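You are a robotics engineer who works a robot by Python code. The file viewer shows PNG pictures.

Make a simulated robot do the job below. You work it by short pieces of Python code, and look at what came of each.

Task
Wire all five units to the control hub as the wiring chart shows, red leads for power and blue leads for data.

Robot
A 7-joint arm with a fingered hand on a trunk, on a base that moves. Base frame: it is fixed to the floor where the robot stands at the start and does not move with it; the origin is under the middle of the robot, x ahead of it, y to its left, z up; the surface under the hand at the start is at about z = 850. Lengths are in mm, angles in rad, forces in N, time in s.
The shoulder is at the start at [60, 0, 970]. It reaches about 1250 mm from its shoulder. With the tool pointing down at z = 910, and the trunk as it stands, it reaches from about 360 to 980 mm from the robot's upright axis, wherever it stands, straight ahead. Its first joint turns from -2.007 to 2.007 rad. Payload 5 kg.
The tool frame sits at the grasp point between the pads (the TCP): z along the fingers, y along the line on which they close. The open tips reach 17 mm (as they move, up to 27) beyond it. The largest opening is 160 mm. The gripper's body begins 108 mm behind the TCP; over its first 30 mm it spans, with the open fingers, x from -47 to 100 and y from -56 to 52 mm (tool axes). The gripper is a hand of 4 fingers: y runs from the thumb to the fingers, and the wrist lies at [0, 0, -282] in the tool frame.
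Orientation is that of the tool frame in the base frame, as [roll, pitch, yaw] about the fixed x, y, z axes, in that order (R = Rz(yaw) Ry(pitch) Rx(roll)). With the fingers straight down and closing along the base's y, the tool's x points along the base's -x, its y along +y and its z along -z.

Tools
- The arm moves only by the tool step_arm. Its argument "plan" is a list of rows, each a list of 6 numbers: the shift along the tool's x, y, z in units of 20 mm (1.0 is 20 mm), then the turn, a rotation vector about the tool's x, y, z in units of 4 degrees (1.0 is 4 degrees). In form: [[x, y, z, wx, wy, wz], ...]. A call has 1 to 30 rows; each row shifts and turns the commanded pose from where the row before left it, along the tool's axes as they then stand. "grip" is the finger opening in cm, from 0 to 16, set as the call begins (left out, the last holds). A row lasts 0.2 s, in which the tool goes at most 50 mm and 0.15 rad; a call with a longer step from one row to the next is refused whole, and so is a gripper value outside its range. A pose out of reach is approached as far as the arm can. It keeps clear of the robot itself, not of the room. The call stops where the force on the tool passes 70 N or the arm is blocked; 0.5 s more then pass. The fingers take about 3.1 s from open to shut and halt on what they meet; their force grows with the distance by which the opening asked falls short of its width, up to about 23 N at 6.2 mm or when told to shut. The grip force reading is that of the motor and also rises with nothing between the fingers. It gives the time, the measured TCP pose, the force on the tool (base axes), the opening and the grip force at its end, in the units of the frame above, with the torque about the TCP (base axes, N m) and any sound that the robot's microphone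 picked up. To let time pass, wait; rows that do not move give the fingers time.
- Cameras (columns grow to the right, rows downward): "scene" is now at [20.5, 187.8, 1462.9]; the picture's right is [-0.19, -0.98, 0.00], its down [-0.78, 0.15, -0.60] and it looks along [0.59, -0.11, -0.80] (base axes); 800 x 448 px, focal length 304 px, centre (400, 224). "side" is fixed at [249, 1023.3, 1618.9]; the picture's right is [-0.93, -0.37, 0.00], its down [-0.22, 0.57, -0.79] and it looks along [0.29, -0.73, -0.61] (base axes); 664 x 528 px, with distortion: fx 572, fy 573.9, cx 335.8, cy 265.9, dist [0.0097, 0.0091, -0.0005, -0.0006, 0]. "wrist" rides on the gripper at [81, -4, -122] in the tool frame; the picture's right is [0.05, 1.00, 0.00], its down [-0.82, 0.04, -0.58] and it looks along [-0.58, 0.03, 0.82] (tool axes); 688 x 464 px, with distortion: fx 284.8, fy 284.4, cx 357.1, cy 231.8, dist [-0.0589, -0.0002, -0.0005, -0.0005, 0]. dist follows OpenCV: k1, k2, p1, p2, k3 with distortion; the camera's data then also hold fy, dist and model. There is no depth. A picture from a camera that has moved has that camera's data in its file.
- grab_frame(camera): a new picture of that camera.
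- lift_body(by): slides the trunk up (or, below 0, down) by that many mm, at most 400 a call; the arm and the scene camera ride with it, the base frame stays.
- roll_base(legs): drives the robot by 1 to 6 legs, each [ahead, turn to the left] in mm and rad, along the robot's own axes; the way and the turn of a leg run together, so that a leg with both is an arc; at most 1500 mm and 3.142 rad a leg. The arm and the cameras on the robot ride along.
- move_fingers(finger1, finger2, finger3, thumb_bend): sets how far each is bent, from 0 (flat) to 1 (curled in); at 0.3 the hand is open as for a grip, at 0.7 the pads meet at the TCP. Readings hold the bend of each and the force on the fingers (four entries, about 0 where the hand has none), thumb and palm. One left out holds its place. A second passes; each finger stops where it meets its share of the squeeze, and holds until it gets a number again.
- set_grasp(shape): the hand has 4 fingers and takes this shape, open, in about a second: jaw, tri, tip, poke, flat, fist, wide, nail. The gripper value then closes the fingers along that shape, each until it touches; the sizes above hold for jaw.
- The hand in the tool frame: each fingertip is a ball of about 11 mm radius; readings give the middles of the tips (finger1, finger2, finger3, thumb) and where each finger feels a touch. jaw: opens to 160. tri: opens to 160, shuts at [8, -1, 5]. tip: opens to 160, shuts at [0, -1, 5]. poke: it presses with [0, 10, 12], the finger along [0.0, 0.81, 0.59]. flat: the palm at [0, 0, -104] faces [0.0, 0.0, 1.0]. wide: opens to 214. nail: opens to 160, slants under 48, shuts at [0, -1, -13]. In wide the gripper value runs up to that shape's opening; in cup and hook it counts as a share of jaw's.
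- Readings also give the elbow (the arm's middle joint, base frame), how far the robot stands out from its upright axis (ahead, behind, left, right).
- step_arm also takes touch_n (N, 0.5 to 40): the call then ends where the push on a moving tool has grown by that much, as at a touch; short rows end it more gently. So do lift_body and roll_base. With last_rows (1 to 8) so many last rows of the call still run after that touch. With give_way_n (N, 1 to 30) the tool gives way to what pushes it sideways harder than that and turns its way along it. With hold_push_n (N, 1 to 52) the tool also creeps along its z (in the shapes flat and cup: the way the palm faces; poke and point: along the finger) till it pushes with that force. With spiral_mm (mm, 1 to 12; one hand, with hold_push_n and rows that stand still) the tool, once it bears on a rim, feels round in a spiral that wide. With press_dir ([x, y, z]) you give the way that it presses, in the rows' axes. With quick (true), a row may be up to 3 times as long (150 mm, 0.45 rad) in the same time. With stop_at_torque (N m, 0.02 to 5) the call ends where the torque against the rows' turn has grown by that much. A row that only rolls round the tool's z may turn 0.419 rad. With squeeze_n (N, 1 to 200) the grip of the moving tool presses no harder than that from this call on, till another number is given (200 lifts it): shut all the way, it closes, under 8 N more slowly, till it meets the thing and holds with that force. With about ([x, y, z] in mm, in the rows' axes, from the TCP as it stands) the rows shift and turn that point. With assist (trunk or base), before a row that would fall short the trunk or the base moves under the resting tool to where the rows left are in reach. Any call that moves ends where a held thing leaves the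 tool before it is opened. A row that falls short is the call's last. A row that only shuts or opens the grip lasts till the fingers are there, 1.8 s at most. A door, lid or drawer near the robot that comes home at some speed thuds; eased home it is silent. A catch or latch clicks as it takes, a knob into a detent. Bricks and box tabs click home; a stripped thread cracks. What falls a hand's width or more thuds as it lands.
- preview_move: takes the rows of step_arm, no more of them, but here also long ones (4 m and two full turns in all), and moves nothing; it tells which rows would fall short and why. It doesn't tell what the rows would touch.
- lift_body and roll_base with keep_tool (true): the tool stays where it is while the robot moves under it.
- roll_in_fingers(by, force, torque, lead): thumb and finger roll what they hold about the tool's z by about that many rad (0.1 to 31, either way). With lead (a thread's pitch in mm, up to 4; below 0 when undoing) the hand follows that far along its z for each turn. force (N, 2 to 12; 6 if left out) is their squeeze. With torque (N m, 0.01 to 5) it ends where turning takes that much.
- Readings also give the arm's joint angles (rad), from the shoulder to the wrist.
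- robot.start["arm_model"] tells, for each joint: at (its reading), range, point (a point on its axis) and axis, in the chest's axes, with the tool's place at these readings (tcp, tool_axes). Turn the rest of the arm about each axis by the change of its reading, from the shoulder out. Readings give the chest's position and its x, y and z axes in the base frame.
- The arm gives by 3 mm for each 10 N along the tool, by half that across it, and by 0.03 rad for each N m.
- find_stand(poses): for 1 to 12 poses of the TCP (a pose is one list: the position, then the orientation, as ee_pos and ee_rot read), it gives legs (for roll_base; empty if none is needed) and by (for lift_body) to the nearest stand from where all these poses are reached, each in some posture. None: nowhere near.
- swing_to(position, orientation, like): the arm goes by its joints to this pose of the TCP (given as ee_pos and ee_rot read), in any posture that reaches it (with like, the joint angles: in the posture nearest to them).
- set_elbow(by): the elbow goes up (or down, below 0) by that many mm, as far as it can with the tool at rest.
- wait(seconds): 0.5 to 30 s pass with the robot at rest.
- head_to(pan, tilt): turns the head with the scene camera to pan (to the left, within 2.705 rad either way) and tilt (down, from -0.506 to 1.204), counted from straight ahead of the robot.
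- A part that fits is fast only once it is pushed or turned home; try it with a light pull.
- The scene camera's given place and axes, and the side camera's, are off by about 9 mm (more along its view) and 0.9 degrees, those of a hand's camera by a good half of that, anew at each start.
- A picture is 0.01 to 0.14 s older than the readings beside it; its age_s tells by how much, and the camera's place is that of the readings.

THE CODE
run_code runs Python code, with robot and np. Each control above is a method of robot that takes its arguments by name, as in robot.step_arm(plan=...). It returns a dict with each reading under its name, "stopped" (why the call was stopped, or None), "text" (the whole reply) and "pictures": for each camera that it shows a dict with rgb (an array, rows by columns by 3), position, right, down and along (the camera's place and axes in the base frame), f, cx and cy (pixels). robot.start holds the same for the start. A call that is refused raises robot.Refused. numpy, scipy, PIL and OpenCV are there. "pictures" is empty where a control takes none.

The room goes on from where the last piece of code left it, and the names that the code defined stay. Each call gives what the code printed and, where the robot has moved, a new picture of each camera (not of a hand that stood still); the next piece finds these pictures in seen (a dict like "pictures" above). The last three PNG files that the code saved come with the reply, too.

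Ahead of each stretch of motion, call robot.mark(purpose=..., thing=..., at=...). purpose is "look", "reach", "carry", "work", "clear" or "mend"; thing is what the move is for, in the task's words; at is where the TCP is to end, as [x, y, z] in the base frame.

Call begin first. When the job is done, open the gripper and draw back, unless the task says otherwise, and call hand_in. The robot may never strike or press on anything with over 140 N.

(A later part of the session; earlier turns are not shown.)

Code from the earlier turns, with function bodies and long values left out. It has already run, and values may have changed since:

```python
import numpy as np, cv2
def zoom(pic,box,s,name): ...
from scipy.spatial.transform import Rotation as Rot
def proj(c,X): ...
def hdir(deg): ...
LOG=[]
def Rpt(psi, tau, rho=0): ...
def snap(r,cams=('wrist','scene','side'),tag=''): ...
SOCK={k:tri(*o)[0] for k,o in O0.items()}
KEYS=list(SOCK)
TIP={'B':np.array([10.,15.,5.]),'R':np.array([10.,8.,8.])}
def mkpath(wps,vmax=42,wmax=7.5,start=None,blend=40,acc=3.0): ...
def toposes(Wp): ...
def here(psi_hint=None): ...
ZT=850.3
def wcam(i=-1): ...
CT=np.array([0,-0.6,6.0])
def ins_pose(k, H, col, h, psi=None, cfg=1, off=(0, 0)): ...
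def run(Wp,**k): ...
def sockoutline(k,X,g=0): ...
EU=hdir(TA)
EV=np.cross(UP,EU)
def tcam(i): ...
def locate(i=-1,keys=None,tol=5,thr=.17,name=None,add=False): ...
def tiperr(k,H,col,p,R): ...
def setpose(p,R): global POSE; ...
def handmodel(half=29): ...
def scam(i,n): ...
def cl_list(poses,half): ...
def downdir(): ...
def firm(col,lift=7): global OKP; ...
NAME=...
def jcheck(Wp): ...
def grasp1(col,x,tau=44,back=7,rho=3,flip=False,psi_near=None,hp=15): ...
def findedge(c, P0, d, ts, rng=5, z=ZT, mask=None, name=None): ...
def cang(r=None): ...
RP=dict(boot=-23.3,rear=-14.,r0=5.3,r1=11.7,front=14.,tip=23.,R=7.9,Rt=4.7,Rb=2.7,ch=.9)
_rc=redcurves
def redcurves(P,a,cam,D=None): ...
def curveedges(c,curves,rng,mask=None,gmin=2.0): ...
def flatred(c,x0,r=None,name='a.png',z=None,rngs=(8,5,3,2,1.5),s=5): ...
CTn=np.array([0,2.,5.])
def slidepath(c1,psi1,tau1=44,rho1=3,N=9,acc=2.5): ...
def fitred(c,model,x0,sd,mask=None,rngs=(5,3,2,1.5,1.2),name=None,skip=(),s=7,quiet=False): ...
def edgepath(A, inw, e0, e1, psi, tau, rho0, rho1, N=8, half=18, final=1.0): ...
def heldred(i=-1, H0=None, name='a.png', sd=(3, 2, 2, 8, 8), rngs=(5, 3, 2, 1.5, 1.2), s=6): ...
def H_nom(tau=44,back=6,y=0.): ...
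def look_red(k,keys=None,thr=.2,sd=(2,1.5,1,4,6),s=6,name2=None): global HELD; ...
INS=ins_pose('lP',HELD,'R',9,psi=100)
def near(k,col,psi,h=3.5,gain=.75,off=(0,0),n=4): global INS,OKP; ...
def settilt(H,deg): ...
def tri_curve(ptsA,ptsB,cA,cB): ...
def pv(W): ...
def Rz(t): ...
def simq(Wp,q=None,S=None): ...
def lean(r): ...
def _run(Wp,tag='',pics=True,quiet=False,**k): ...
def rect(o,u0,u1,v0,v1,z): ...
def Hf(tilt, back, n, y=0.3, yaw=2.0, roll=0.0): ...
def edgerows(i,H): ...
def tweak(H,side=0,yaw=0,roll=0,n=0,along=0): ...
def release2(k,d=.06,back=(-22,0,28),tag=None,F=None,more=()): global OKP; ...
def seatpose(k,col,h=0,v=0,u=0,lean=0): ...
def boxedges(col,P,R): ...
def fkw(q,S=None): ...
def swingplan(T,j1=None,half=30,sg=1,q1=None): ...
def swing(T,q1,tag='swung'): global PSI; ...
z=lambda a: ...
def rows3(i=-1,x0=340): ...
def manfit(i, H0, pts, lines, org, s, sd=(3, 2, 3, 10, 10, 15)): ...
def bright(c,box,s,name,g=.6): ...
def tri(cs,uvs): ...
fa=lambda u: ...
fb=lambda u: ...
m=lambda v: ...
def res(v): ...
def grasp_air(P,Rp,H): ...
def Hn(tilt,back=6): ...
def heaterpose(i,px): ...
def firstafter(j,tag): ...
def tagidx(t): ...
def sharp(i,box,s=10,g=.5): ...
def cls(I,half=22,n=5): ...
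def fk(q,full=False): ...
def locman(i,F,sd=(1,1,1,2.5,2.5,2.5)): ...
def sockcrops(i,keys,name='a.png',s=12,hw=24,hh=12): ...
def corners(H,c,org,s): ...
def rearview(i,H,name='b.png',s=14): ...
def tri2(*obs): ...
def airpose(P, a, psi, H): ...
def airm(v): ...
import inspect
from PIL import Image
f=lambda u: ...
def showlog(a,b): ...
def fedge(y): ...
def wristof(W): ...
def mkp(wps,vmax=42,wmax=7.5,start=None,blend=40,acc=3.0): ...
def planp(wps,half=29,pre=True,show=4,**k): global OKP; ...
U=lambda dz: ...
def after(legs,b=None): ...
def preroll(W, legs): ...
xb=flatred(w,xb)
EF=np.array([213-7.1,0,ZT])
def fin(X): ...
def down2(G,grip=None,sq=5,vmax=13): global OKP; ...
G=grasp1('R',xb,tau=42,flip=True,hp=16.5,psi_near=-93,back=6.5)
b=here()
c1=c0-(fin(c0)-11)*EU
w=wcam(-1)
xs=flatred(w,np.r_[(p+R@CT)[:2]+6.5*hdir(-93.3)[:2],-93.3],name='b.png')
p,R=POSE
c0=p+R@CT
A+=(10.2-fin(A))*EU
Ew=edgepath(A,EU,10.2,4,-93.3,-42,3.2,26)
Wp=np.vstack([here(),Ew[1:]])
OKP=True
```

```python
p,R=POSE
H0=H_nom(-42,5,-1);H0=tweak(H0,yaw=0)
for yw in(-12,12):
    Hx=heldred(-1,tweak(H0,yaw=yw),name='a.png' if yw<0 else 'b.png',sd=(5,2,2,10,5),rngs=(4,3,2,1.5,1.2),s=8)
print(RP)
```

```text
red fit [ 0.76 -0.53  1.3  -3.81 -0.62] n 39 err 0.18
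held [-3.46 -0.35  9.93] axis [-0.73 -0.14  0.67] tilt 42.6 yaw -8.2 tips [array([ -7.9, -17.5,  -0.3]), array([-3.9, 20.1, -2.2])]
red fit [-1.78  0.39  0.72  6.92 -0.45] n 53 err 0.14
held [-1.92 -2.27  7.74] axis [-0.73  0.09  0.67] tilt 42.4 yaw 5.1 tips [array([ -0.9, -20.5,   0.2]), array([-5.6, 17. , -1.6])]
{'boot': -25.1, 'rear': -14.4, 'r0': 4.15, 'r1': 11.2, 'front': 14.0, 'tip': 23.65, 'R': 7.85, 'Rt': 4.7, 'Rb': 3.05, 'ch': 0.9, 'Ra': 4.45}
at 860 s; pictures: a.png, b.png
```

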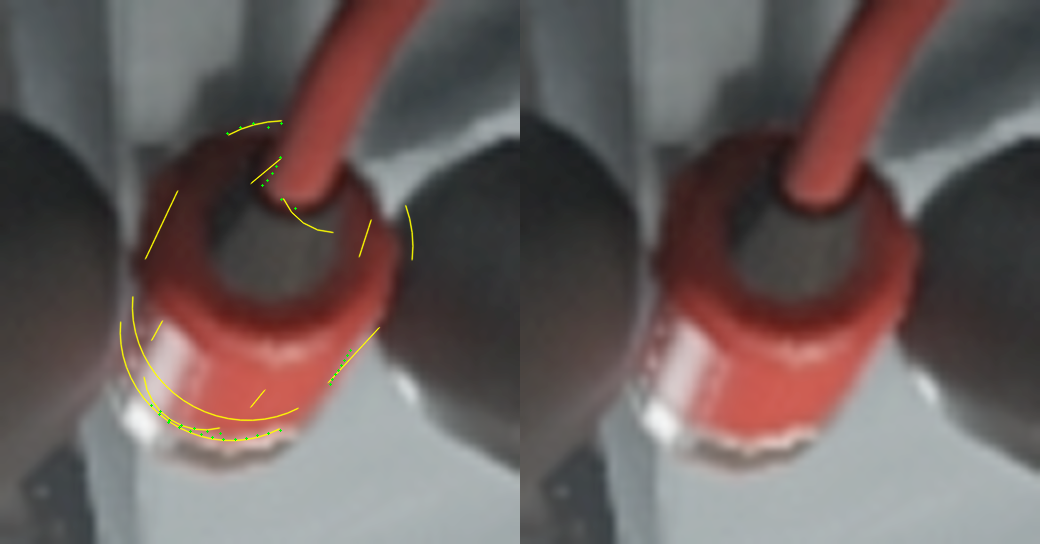

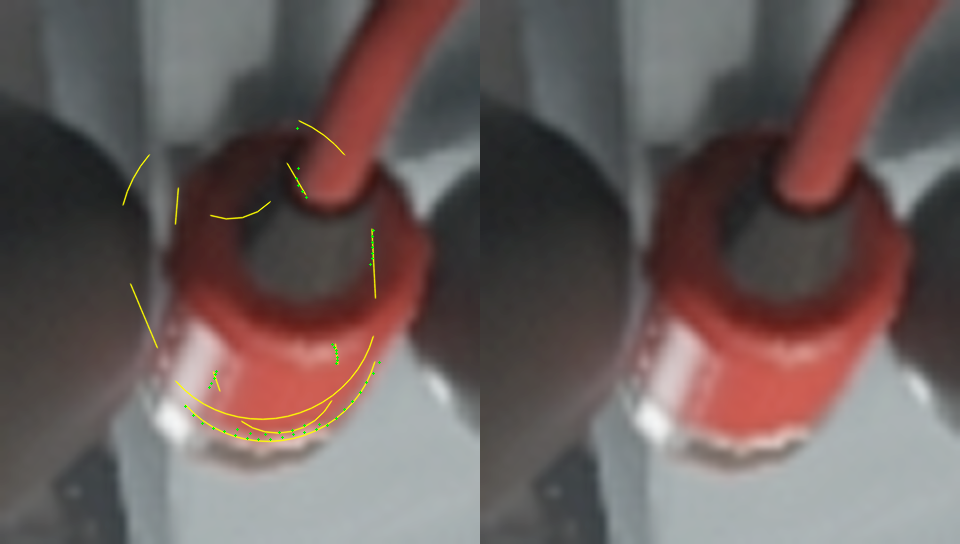

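```python
robot.mark(purpose='carry',thing='red lead',at=(here()[:3]+[0,0,10]).round().tolist())
r=firm('R',10);cang()
HELD=heldred(-1,H_nom(-40,4.5,-1),sd=(4,2,2,8,8),s=8)
```

```text
t 862.5 stop None pos [203.8 -87.3 873.5] psi/tau/roll [-93.5 -41.8  25.4] F [ 0.38  0.12 -0.49] open 130.1 gf 19.2
  bend [0.03, 0.68, 0.03, 0.66] ff [0.0, 19.1, 0.0, 0.0, 19.4, 0.0] tips [-0.1, 14.9, 5.2] [-0.4, -18.8, 3.4] q [ 1.54  0.42 -0.04  2.35  1.48 -0.71 -1.45]
[None, [1.3, 7.6, 6.7], None, [0.1, -8.8, 5.1]]
contact [([1.4, -7.3, 1.5], 15.7), ([0.5, 10.0, 1.7], 10.0)] ff [0.0, 19.1, 0.0, 0.0, 19.4, 0.0] F [-0.4, -0.1, 0.0] z 873.5 gap 33.7
red fit [-0.07 -0.35 -0.49 -0.74 -4.68] n 42 err 0.46
held [-3.55 -0.6   7.75] axis [-0.71  0.01  0.7 ] tilt 44.7 yaw 0.7 tips [array([ -4. , -15.6,   0.6]), array([-5.5, 18.1, -0.9])]
at 863 s; pictures: scene, wrist, side, a.png
```

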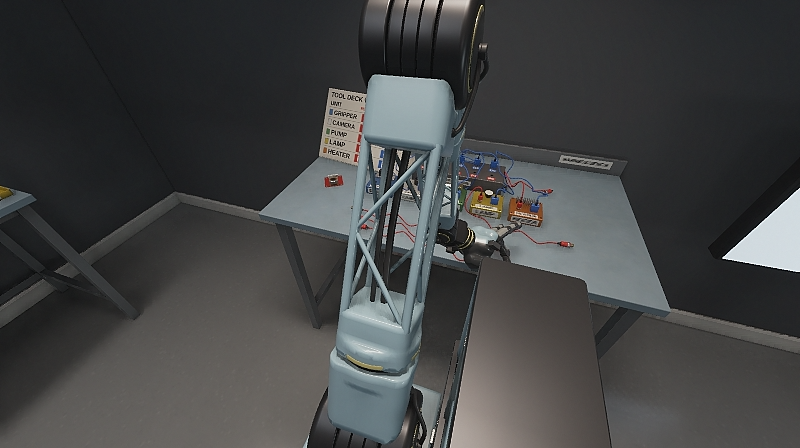

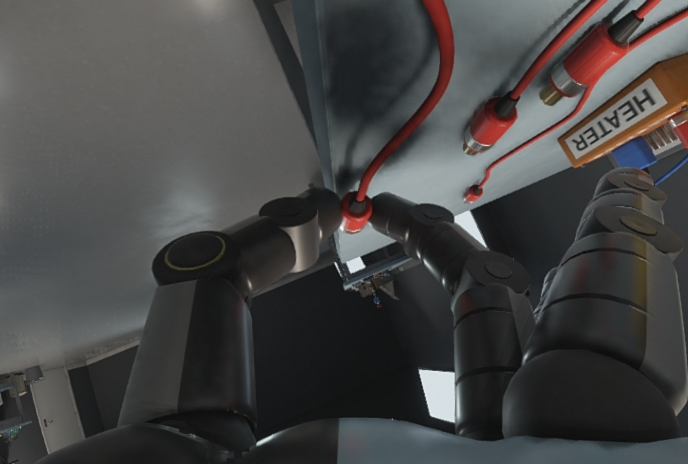

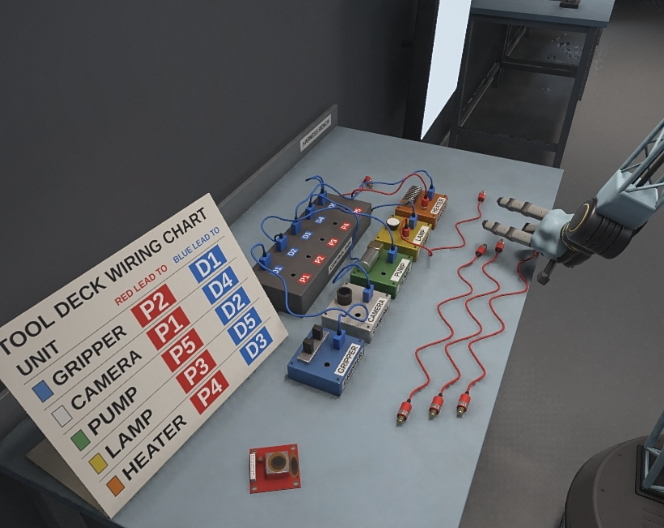

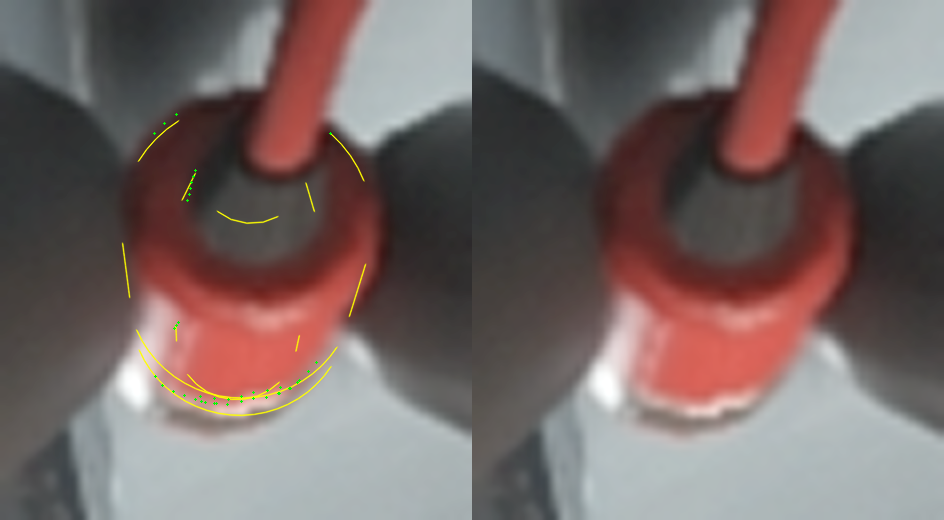

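```python
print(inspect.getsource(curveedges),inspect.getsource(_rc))
def showred(i,H,name='a.png',s=12,org=None):
    c=tcam(i);U_=np.vstack([proj(c,X) for nm,X in redcurves(H[0],H[1][:,0],c['position'])]);lo=(U_.min(0)-8).astype(int) if org is None else np.array(org);hi=(U_.max(0)+8).astype(int)
    im=np.array(Image.fromarray(c['rgb']).crop((*lo,*hi)).resize(tuple((hi-lo)*s),Image.BICUBIC)).copy();im0=im.copy()
    for nm,X in redcurves(H[0],H[1][:,0],c['position']): cv2.polylines(im,[((proj(c,X)-lo+.5)*s*16).astype(np.int32)],False,(255,255,0),1,cv2.LINE_AA,4)
    Image.fromarray(np.hstack([im,im0])).save(name);print('origin',lo);return lo
H1=tweak(H_nom(-38.5,4.5,-1.5),yaw=-7)
HELD=heldred(-1,H1,name=None,sd=(3,1.5,1,4,4),rngs=(2,1.5,1.2));showred(-1,HELD)
```

```text
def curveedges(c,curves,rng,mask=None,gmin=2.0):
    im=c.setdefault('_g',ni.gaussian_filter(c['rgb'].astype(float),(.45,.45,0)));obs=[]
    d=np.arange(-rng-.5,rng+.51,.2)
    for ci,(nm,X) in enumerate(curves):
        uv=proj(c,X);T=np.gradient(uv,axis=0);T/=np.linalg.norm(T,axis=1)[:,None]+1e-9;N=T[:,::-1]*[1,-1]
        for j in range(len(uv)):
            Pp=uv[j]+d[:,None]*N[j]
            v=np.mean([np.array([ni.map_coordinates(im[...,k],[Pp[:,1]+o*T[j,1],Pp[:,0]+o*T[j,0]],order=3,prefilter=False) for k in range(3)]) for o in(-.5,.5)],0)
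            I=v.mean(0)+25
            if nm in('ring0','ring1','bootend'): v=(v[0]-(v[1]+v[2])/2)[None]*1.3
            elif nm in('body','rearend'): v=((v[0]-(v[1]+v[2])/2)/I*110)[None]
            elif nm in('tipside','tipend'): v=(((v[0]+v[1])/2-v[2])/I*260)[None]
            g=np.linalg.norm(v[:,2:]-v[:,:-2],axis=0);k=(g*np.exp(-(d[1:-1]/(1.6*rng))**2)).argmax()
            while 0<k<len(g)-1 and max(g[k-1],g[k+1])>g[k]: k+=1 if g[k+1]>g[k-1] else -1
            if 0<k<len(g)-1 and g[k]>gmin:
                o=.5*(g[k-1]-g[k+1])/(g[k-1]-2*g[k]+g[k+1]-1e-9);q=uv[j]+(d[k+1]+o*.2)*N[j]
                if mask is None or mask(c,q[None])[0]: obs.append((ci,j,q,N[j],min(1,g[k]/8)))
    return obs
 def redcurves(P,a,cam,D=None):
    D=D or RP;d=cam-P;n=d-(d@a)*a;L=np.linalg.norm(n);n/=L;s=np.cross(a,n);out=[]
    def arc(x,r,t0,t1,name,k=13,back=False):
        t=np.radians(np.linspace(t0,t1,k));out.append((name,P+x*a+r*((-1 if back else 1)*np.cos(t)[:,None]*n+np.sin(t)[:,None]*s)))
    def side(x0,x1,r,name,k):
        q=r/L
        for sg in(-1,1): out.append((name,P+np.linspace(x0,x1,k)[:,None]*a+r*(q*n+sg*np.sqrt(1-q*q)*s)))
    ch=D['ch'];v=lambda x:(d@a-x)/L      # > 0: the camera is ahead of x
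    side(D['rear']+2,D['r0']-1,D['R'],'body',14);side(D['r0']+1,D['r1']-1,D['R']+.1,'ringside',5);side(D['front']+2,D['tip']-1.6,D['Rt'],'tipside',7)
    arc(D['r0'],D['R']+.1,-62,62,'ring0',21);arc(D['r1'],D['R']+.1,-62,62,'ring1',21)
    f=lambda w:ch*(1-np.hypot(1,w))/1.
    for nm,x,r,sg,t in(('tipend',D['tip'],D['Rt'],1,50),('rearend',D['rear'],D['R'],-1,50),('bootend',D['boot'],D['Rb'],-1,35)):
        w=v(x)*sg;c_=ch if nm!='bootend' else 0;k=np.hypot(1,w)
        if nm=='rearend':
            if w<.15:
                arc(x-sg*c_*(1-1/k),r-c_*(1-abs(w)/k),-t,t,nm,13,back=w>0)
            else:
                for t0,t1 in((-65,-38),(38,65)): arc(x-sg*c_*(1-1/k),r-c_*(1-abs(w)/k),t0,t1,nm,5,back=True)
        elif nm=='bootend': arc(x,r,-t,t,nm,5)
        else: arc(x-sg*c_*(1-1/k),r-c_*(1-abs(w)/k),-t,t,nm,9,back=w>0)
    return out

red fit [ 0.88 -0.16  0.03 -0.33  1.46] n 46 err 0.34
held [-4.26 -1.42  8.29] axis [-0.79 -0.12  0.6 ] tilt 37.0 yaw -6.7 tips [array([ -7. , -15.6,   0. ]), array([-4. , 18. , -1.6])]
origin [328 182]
at 863 s; pictures: a.png
```

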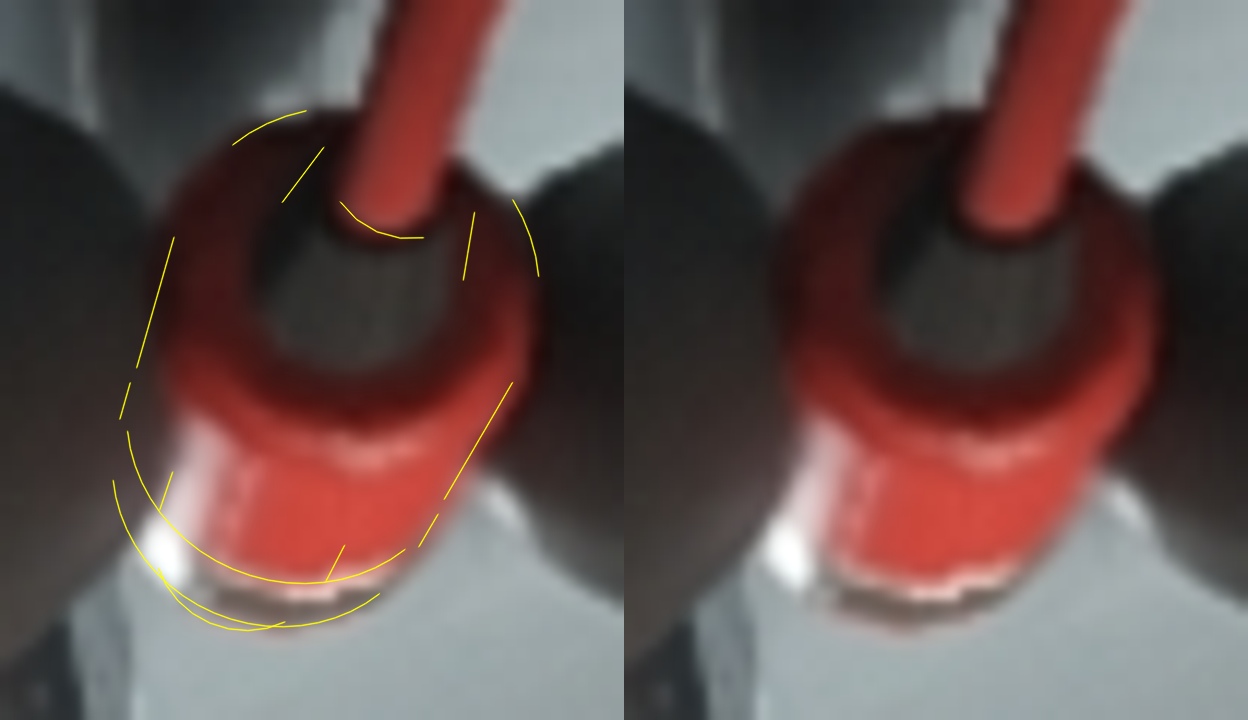

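```python
HELD=tweak(settilt(HELD,38),yaw=3.2);print(HELD[0],HELD[1][:,0])
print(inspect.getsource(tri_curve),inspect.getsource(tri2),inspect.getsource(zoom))
i0=277
a=Image.fromarray(LOG[i0]['wrist']['rgb']).crop((0,160,480,440)).resize((480*3,280*3),Image.BICUBIC);a.save('a.png')
Image.fromarray(LOG[-1]['side']['rgb']).crop((350,180,510,300)).resize((160*8,120*8),Image.BICUBIC).save('b.png')
```

```text
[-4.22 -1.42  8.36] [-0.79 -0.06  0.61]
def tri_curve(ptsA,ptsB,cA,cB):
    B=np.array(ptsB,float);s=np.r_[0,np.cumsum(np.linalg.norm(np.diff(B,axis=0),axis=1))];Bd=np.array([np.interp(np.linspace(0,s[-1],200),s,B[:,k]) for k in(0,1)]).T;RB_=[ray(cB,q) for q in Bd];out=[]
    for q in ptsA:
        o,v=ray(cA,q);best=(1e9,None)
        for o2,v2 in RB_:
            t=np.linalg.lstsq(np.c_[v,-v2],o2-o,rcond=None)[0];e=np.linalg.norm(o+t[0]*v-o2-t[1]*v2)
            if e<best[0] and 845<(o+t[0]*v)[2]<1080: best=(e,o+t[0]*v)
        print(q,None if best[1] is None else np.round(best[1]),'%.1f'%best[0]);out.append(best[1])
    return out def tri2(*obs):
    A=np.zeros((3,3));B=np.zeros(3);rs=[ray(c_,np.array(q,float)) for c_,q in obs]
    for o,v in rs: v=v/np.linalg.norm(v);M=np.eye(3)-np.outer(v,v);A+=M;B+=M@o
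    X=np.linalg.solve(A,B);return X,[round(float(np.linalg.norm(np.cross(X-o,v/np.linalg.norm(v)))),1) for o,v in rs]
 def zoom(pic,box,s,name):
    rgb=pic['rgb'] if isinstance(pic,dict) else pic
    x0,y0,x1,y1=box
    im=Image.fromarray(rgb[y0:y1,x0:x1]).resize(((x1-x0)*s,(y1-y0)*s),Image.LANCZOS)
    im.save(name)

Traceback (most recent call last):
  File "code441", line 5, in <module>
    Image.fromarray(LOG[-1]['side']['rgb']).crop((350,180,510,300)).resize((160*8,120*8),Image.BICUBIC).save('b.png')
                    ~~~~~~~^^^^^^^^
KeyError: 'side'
at 863 s; pictures: a.png
```

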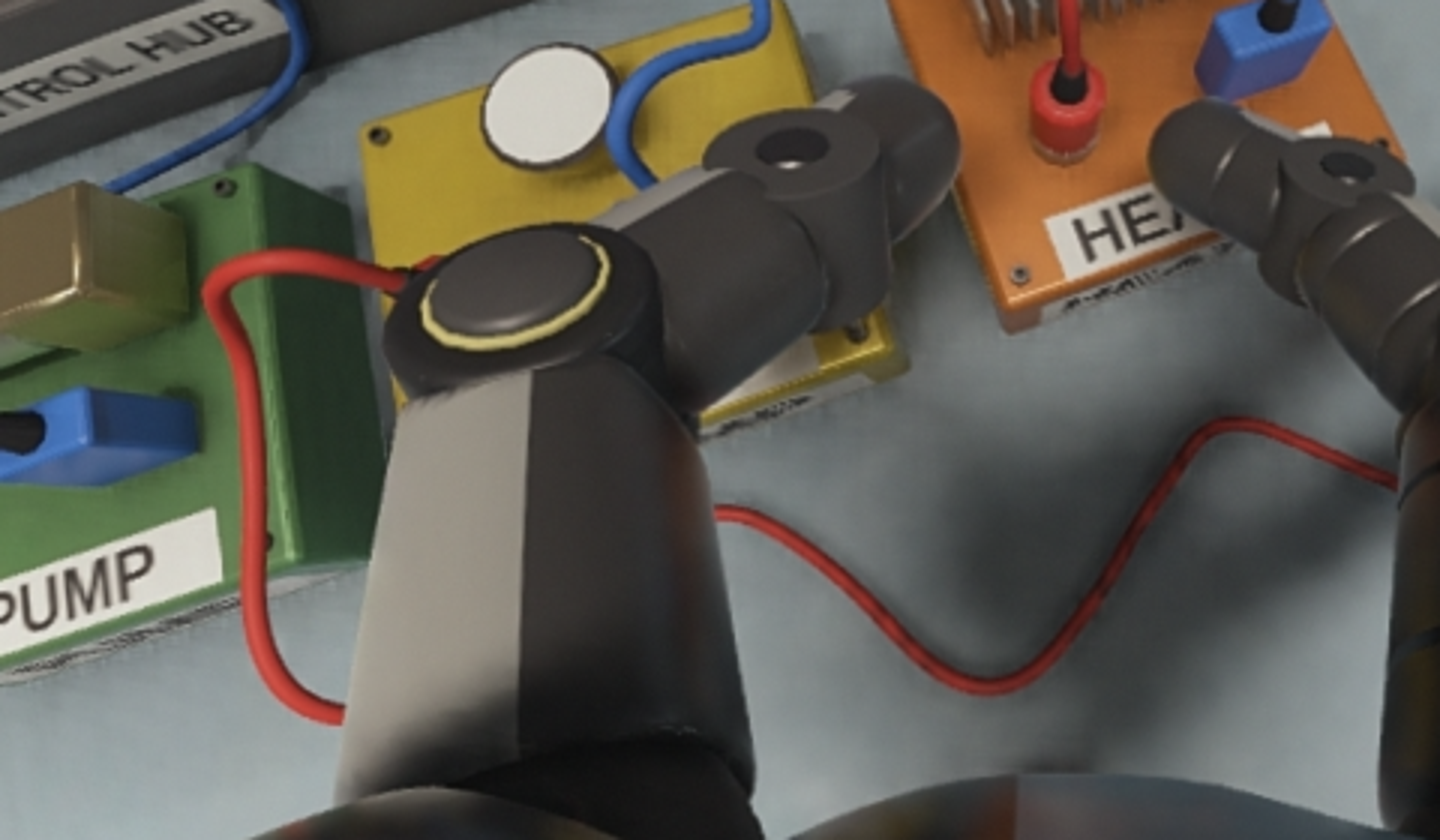

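```python
pa=[(np.array(u)/3+[0,160]).round(1) for u in[(400,280),(330,265),(260,258),(212,290),(238,350),(250,450),(252,560),(262,650),(300,705),(345,717)]]
pb=[np.array(u)/4+[230,150] for u in[(706,305),(705,280),(700,272),(688,300),(688,335),(700,358),(740,380),(780,392),(800,405),(803,420)]]
LC=np.array(tri_curve(pa,pb,wcam(277),scam(277,'side')))
def cabledist(W,C,half=18):
    N,Pn,Rs=handmodel(half);X=W[:3]+Pn@Rpt(*W[3:]).T;s=np.linspace(0,len(C)-1,60);Cd=np.array([np.interp(s,range(len(C)),C[:,j]) for j in range(3)]).T
    D=np.linalg.norm(X[:,None]-Cd,axis=2)-Rs[:,None]-2;o={}
    for n in set(N):
        m=np.array([q==n for q in N]);d=D[m];i,j=np.unravel_index(d.argmin(),d.shape)
        if d.min()<25:o[n]=(round(d.min()),X[m][i].round().tolist(),Cd[j].round().tolist())
    return o
for ps in(-18,-22,-28,-35):
    I=ins_pose('pP',HELD,'R',-9.8,psi=ps);print(ps,I,cl_list(toposes([I]),17)[:5],cabledist(I,LC))
```

```text
[133.3 253.3] [484.   6. 927.] 0.1
[110.  248.3] [490.  15. 930.] 0.1
[ 86.7 246. ] [486.  15. 947.] 1.2
[ 70.7 256.7] [485.  25. 945.] 0.0
[ 79.3 276.7] [484.  39. 925.] 0.2
[ 83.3 310. ] [469.  49. 913.] 0.2
[ 84.  346.7] [449.  54. 911.] 0.1
[ 87.3 376.7] [433.  56. 911.] 0.2
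[100. 395.] [421.  55. 906.] 0.3
[115. 399.] [417.  52. 899.] 0.1
-18 [ 487.99  140.27  909.98 -197.89   52.      3.47] [(np.float64(4.1), 'unit p', 'nail'), (np.float64(4.3), 'plug pD', 'f2'), (np.float64(6.6), 'feat p', 'nail'), (np.float64(12.1), 'plug cD', 'thumb'), (np.float64(20.0), 'unit l', 'f3')] {'f1': (14, [459.0, 23.0, 949.0], [485.0, 24.0, 945.0]), 'f3': (-3, [414.0, 48.0, 911.0], [420.0, 54.0, 904.0])}
-22 [ 488.03  140.55  909.98 -201.89   52.      3.47] [(np.float64(4.1), 'unit p', 'nail'), (np.float64(5.3), 'feat p', 'nail'), (np.float64(6.0), 'plug pD', 'f2'), (np.float64(8.9), 'plug cD', 'thumb'), (np.float64(19.9), 'unit c', 'thumb')] {'f1': (22, [451.0, 25.0, 949.0], [485.0, 26.0, 944.0]), 'f3': (-2, [411.0, 48.0, 908.0], [418.0, 53.0, 901.0])}
-28 [ 488.12  140.97  909.98 -207.89   52.      3.47] [(np.float64(3.9), 'feat p', 'nail'), (np.float64(4.1), 'unit p', 'nail'), (np.float64(5.4), 'plug cD', 'thumb'), (np.float64(8.4), 'plug pD', 'f2'), (np.float64(19.6), 'unit c', 'thumb')] {'f3': (1, [405.0, 45.0, 902.0], [417.0, 52.0, 899.0])}
-35 [ 488.28  141.44  909.98 -214.89   52.      3.47] [(np.float64(2.6), 'feat p', 'nail'), (np.float64(4.0), 'plug cD', 'thumb'), (np.float64(4.1), 'unit p', 'nail'), (np.float64(10.7), 'plug pD', 'f2'), (np.float64(19.7), 'unit c', 'thumb')] {'f3': (10, [394.0, 56.0, 902.0], [417.0, 52.0, 899.0])}
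at 863 s; pictures: none, as the robot has not moved
```

```python
def to_socket2(k,col,via=(),lift=60,hh=9,vmax=32,wmax=8.2,psi=None,go=True,over=70,pre=False):
    global INS
    h=here();INS=ins_pose(k,HELD,col,hh,psi=psi)
    Wp=planp(([h+U(lift)] if lift else [])+list(via)+[INS+U(over),INS+U(8)],18,vmax=vmax,wmax=wmax,blend=35,acc=3,pre=pre)
    INS[3]+=360*np.round((Wp[-1][3]-INS[3])/360)
    print('ins',INS,cl_list(toposes([INS-U(hh+TIP[col][0]+.5)]),17)[:4])
    Wp=np.vstack([Wp]+[INS+U(z_) for z_ in(4.5,2,.6,0)]);jcheck(Wp);print(len(Wp)-1,'rows')
    if not go: return Wp
    return gosock(k,col,Wp)
def gosock(k,col,Wp):
    robot.mark(purpose='carry',thing={'B':'blue lead','R':'red lead'}[col]+' to socket '+NAME.get(k,k),at=INS[:3].round().tolist())
    r=run(Wp,tag='hover '+k);print(r.get('touch'));return r
Wp=to_socket2('pP','R',psi=-26,go=False,over=85,lift=75,via=[])
print(np.round(Wp[::3]));Q,E=simq(Wp);print(np.round(Q[::3],2))
```

```text
clear: table/thumb 7.2@0, table/nail 12.2@0, table/f2 14.1@0, feat p/nail 14.2@21
ins [ 488.08  140.83  928.78 -205.89   52.      3.47] [(np.float64(3.6), 'unit p', 'nail'), (np.float64(4.3), 'feat p', 'nail'), (np.float64(6.0), 'plug cD', 'thumb'), (np.float64(7.8), 'plug pD', 'f2')]
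joint margins [0.11 0.59 2.4  0.21 0.88 1.29 1.33] j2min 0.27 ikerr 0.000 end [ 1.2   0.58 -0.17  1.9   1.39 -0.46  0.65]
25 rows
[[ 204.  -87.  872.  -94.  -42.   25.]
 [ 204.  -87.  929.  -94.  -42.   25.]
 [ 257.  -44.  960. -114.  -24.   36.]
 [ 316.    3.  974. -144.    1.   40.]
 [ 376.   51.  987. -171.   26.   33.]
 [ 435.   98. 1001. -192.   43.   19.]
 [ 488.  141.  994. -206.   52.    4.]
 [ 488.  141.  937. -206.   52.    3.]
 [ 488.  141.  929. -206.   52.    3.]]
[[ 1.54  0.43 -0.04  2.35  1.48 -0.71 -1.44]
 [ 1.54  0.31 -0.04  2.34  1.63 -0.72 -1.65]
 [ 1.54  0.28 -0.    2.22  1.86 -0.66 -1.53]
 [ 1.51  0.3   0.02  2.12  1.97 -0.59 -1.23]
 [ 1.45  0.33 -0.    2.03  1.96 -0.52 -0.8 ]
 [ 1.34  0.39 -0.07  1.95  1.83 -0.46 -0.25]
 [ 1.22  0.49 -0.15  1.88  1.61 -0.46  0.39]
 [ 1.2   0.57 -0.17  1.9   1.41 -0.45  0.62]
 [ 1.2   0.58 -0.17  1.9   1.39 -0.46  0.65]]
at 863 s; pictures: none, as the robot has not moved
```

```python
t=pv(Wp);print(t);OKP='every row' in t
r=gosock('pP','R',Wp)
e=look_red('pP',sd=(2,1.5,1,5,6));showred(-1,HELD,'b.png')
```

```text
every row is in reach
t 867.7 stop None pos [486.5 140.4 930.6] psi/tau/roll [154.1  52.3   3.5] F [-0.3  0.3 -0.3] open 130.2 gf 19.0
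  bend [0.02, 0.68, 0.02, 0.66] ff [0.2, 18.6, 0.1, 0.1, 19.0, 0.0] tips [-0.1, 14.9, 5.2] [-0.4, -18.8, 3.4] q [ 1.23  0.57 -0.13  1.91  1.38 -0.47  0.65]
  miss [-0.66 -0.59  1.05  0.12  0.19  0.01] []
[None, [1.3, 7.6, 5.3], None, [-0.4, -9.9, 4.9]]
locate [ 2.88 -0.43 -1.07  0.33 -1.06  0.42] {'P1': (np.float64(0.06), [0.0, -0.1]), 'P2': (np.float64(0.06), [0.1, 0.0]), 'P3': (np.float64(0.07), [0.0, 0.1]), 'P4': (np.float64(0.07), [-0.1, -0.1]), 'cP': (np.float64(0.12), [0.0, 0.3])}
red fit [-1.04 -0.21  0.02  4.12  2.7 ] n 40 err 0.13
held [-3.44 -1.49  7.5 ] axis [-0.81 -0.13  0.57] tilt 35.3 yaw -7.6 tips [array([ -6.2, -15.7,   0.1]), array([-2.5, 17.8, -1.6])]
tip rel. socket (u,v,h) [-1.8  -0.9  12.72] lean u,v [-0.7   4.81] yaw -22.8
origin [328 181]
at 868 s; pictures: scene, wrist, side, a.png, b.png
```

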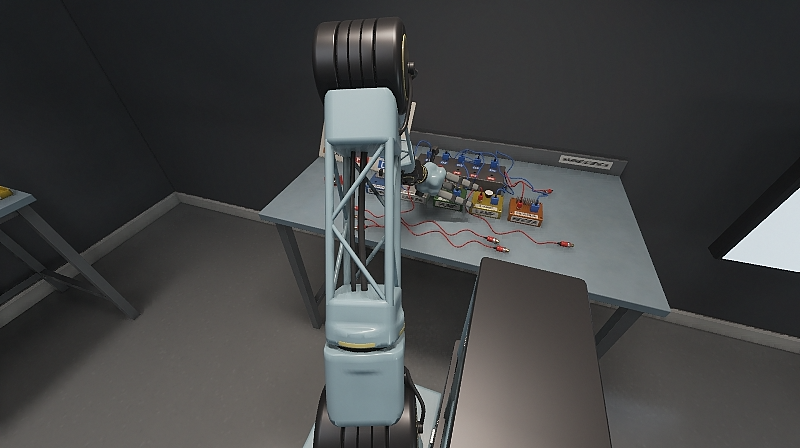

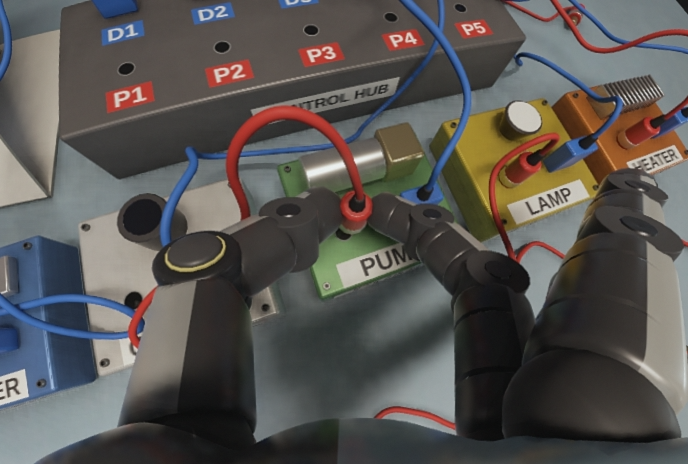

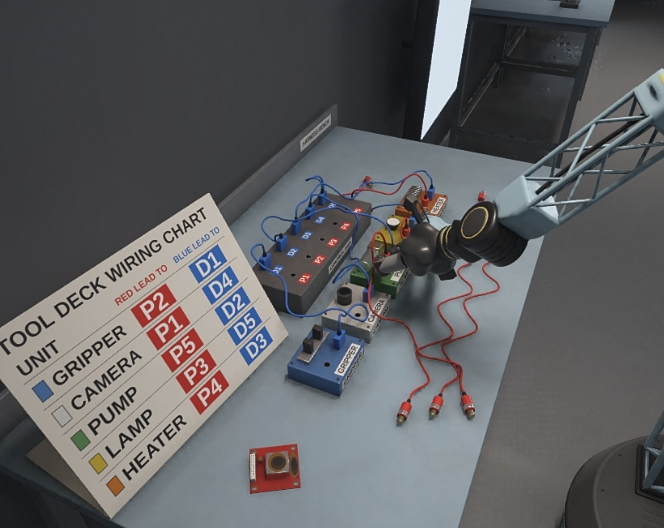

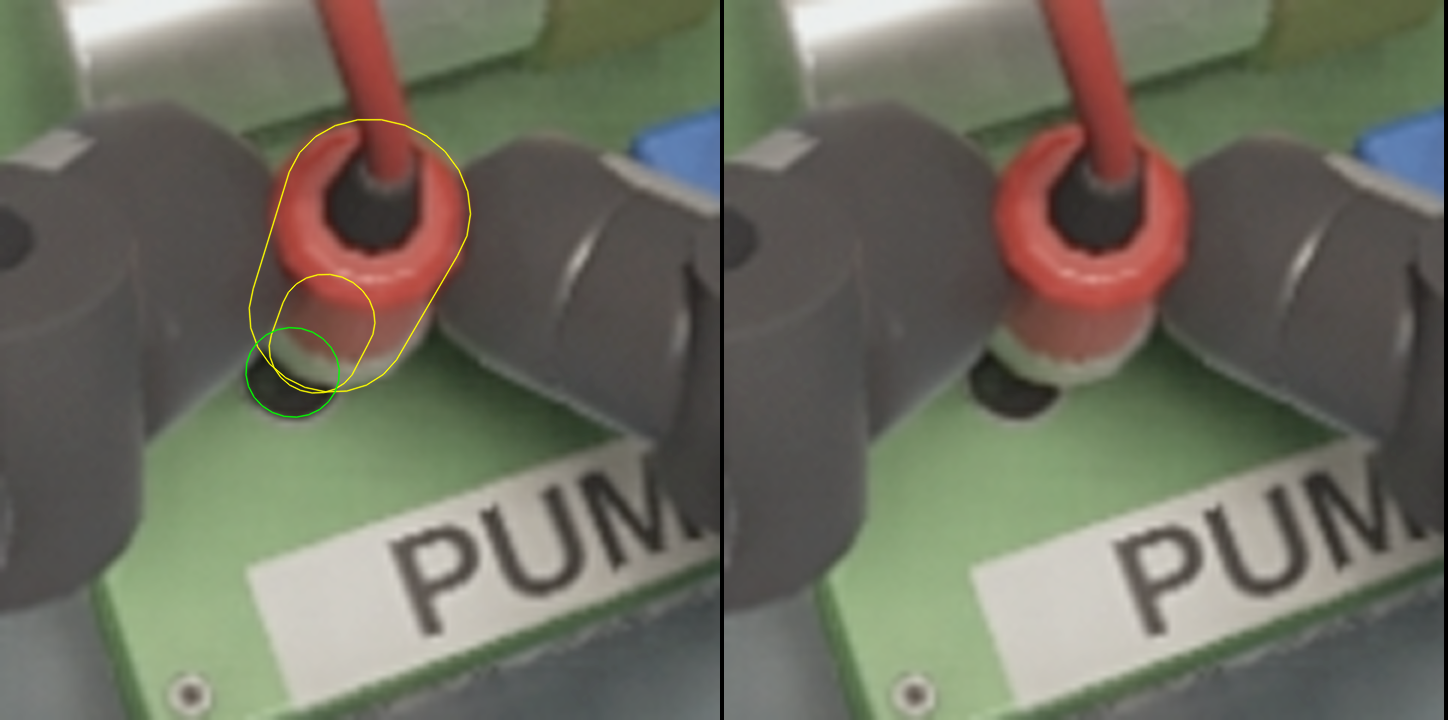

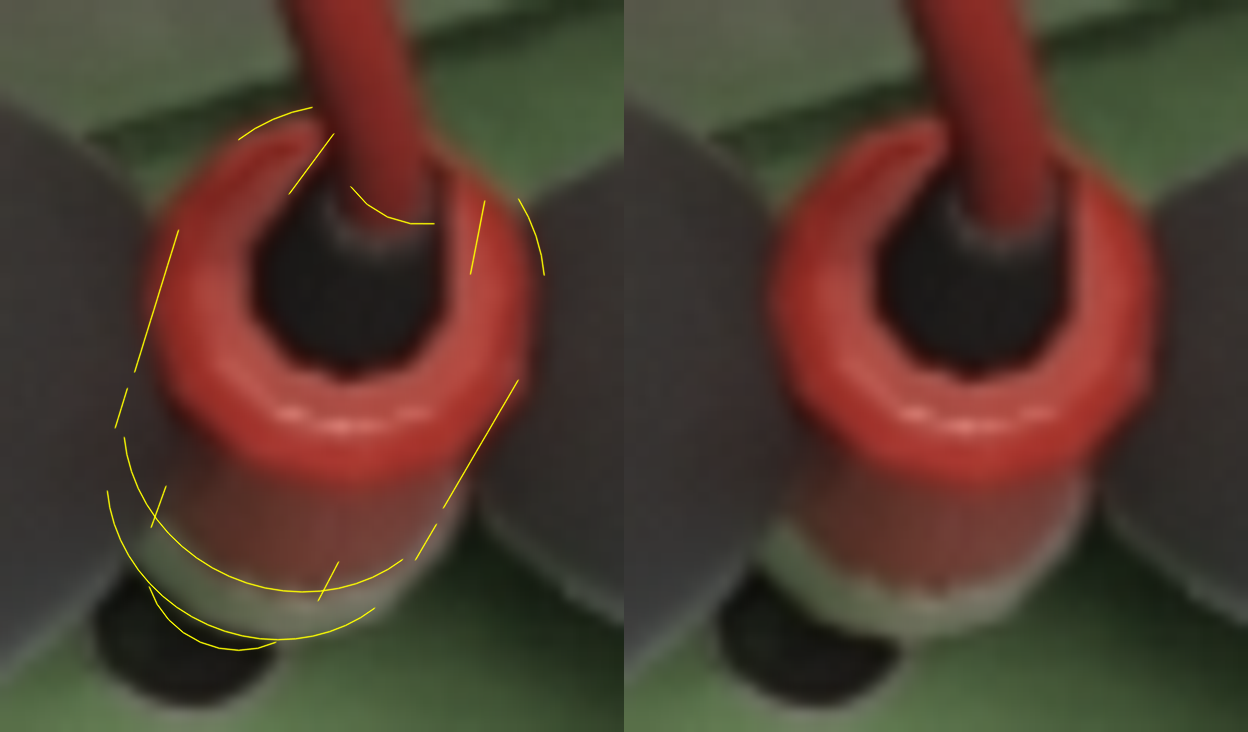

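```python
redcurves_old=redcurves
def axcurves(P,a,cam,D=None):
    D=RP;d=cam-P;n=d-(d@a)*a;n/=np.linalg.norm(n);s=np.cross(a,n);out=[]
    def arc(x,r,t0,t1,name,k):
        t=np.radians(np.linspace(t0,t1,k));out.append((name,P+x*a+r*(np.cos(t)[:,None]*n+np.sin(t)[:,None]*s)))
    arc(D['rear'],4.3,-95,95,'bootbase',21)
    arc(D['rear']+.9,7.85,60,140,'rearend',9);arc(D['rear']+.9,7.85,-140,-60,'rearend',9)
    arc(D['r0'],D['R']+.1,-48,48,'ring0',15);arc(D['r1'],D['R']+.1,-48,48,'ringx',15)
    return out
def heldax(i=-1,H0=None,sd=(2,1.5,1,5,6),rngs=(3,2,1.5,1.2),name='b.png'):
    global redcurves
    redcurves=axcurves
    try:
        c=tcam(i);r=LOG[i]['r'];H0=H0 or HELD
        def mH(v):
            Rr=H0[1]@Rot.from_rotvec(np.radians([0,v[4],v[3]])).as_matrix();o=H0[1].T@(CT-H0[0]);return CT+H0[1]@v[:3]-Rr@o,Rr
        v=fitred(c,lambda v:(mH(v)[0],mH(v)[1][:,0]),np.zeros(5),sd,mask=None,rngs=rngs)
        P,Rr=mH(v);a=Rr[:,0];w=np.array([0,-1.,0]);w-=(w@a)*a;w/=np.linalg.norm(w);Rr=np.array([a,w,np.cross(a,w)]).T
        print('held',P,'tilt %.1f yaw %.1f'%(np.degrees(np.arctan2(a[2],abs(a[0]))),np.degrees(np.arcsin(a[1]))),'tips',[np.round(Rr.T@(np.array(r['fingertips'][k])-P),1) for k in(1,3)])
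        if name: showred(i,(P,Rr),name,s=10)
    finally: redcurves=redcurves_old
    return P,Rr
HELD=heldax(-1,tweak(settilt(HELD,37),yaw=3.5));p,R=POSE;e=tiperr('pP',HELD,'R',p,R)
```

```text
red fit [-0.57  0.03 -0.52  1.11 -0.44] n 62 err 0.23
held [-3.22 -1.55  6.86] tilt 37.4 yaw -5.2 tips [array([ -5. , -16.1,   0.6]), array([-2.8, 17.6, -1. ])]
origin [330 182]
tip rel. socket (u,v,h) [-1.66 -1.93 13.21] lean u,v [0.36 1.78] yaw -22.5
at 868 s; pictures: b.png
```

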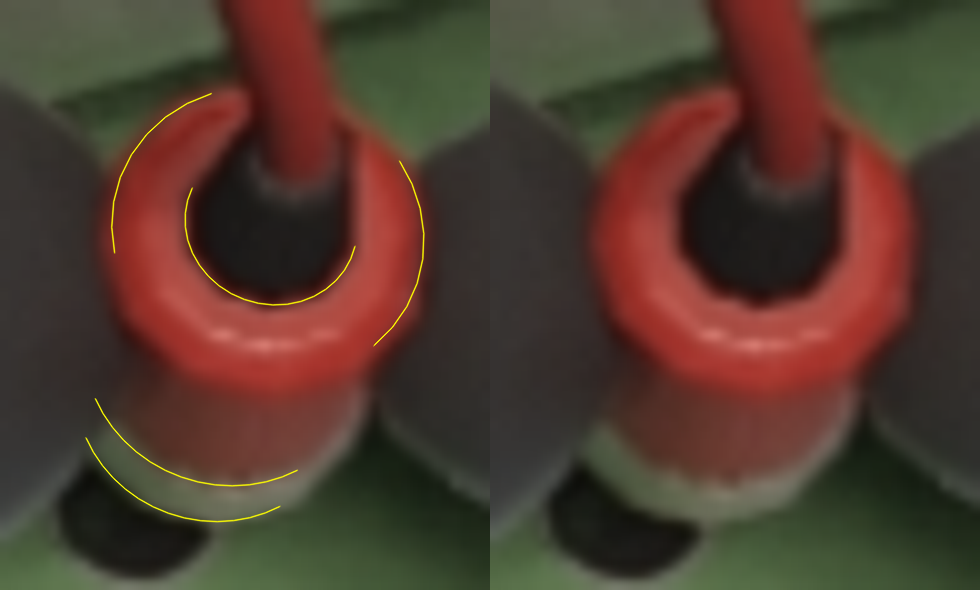

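```python
def axcurves(P,a,cam,D=None):
    D=RP;d=cam-P;n=np.cross(a,[0,1.,0]);n*=np.sign(n@d)/np.linalg.norm(n);s=np.cross(a,n);out=[]
    def arc(x,r,t0,t1,name,k):
        t=np.radians(np.linspace(t0,t1,k));out.append((name,P+x*a+r*(np.cos(t)[:,None]*n+np.sin(t)[:,None]*s)))
    arc(D['rear'],4.15,-105,105,'bootbase',23)
    arc(D['rear']+.9,7.95,65,140,'rearend',9);arc(D['rear']+.9,7.95,-140,-65,'rearend',9)
    arc(D['r0'],D['R']+.1,-55,55,'ring0',17);arc(D['r1'],D['R']+.1,-62,62,'ringx',21)
    return out
HELD=heldax(-1,tweak(HELD,yaw=1));p,R=POSE;e=tiperr('pP',HELD,'R',p,R)
```

```text
red fit [-1.01 -0.02 -0.46  0.59 -0.58] n 78 err 0.18
held [-2.69 -1.49  5.91] tilt 38.0 yaw -4.8 tips [array([ -3.8, -16.1,   1. ]), array([-1.9, 17.5, -0.6])]
origin [330 184]
tip rel. socket (u,v,h) [-1.89 -2.02 14.21] lean u,v [0.74 1.17] yaw -22.4
at 868 s; pictures: b.png
```

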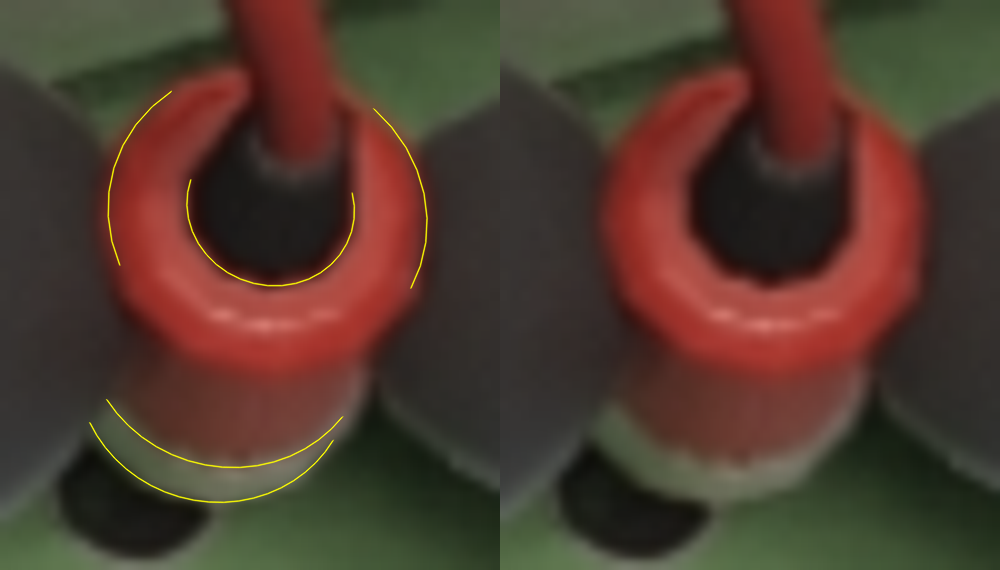

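```python
HELD=tweak(HELD,yaw=.6,along=.7)
def look_ax(k,keys=None,thr=.2,sd=(.3,1,.6,3,4)):
    global HELD
    p,R,c=locate(-1,keys or KEYS,thr=thr);setpose(p,R);HELD=heldax(-1,HELD,sd=sd,name=None,rngs=(2,1.5,1.2))
    e=tiperr(k,HELD,'R',p,R);showax(k,p,R,c);return e
def showax(k,p,R,c,s=12,name='a.png'):
    cv=[proj(c,X) for nm,X in axcurves(p+R@HELD[0],R@HELD[1][:,0],c['position'])]
    cv=[proj(tcam(-1),X) for nm,X in axcurves(HELD[0],HELD[1][:,0],tcam(-1)['position'])];so=proj(c,sockoutline(k,SOCK[k]))
    a=HELD[1][:,0];t=np.linspace(0,6.283,25)[:,None];tp=proj(tcam(-1),HELD[0]+23.8*a+4.7*(np.cos(t)*HELD[1][:,1]+np.sin(t)*HELD[1][:,2]))
    U_=np.vstack(cv+[so]);lo=(U_.min(0)-7).astype(int);hi=(U_.max(0)+7).astype(int)
    im=np.array(Image.fromarray(c['rgb']).crop((*lo,*hi)).resize(tuple((hi-lo)*s),Image.BICUBIC)).copy();im0=im.copy()
    for X,col,cl_ in [(x,(255,255,0),False) for x in cv]+[(so,(0,255,0),True),(tp,(0,255,255),True)]: cv2.polylines(im,[((X-lo+.5)*s*16).astype(np.int32)],cl_,col,1,cv2.LINE_AA,4)
    Image.fromarray(np.hstack([im,im0])).save(name);print('origin',lo)
r=near('pP','R',psi=-26,h=3.2);e=look_ax('pP')
```

```text
correction [ 2.   1.7 -9.7 -0.2 -0.2  0.8] [(np.float64(1.8), 'unit p', 'nail'), (np.float64(3.1), 'feat p', 'nail'), (np.float64(3.6), 'plug cD', 'thumb')]
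t 869.0 stop None pos [489.4 141.1 919.6] psi/tau/roll [153.9  52.    4.2] F [-0.7 -0.2 -0.5] open 130.2 gf 17.9
  bend [0.02, 0.68, 0.02, 0.66] ff [0.1, 18.7, 0.1, 0.1, 19.0, 0.0] tips [-0.1, 14.9, 5.2] [-0.4, -18.8, 3.4] q [ 1.22  0.6  -0.13  1.89  1.39 -0.48  0.65]
  miss [ 1.96  2.02 -1.56 -0.23  0.16  0.01] []
locate [ 3.18  0.01 -0.51  0.52 -0.58  0.66] {'P1': (np.float64(0.06), [-0.0, -0.0]), 'P2': (np.float64(0.07), [0.1, -0.1]), 'P3': (np.float64(0.06), [-0.0, 0.1]), 'cP': (np.float64(0.08), [0.0, 0.1])}
red fit [-0.06 -0.11  0.23  0.52  0.09] n 78 err 0.19
held [-3.05 -1.46  6.48] tilt 37.9 yaw -4.7 tips [array([ -4.4, -16.1,   0.8]), array([-2.5, 17.6, -0.8])]
tip rel. socket (u,v,h) [ 0.93 -0.83  2.69] lean u,v [0.32 0.48] yaw -22.9
origin [331 185]
at 870 s; pictures: scene, wrist, side, a.png
```

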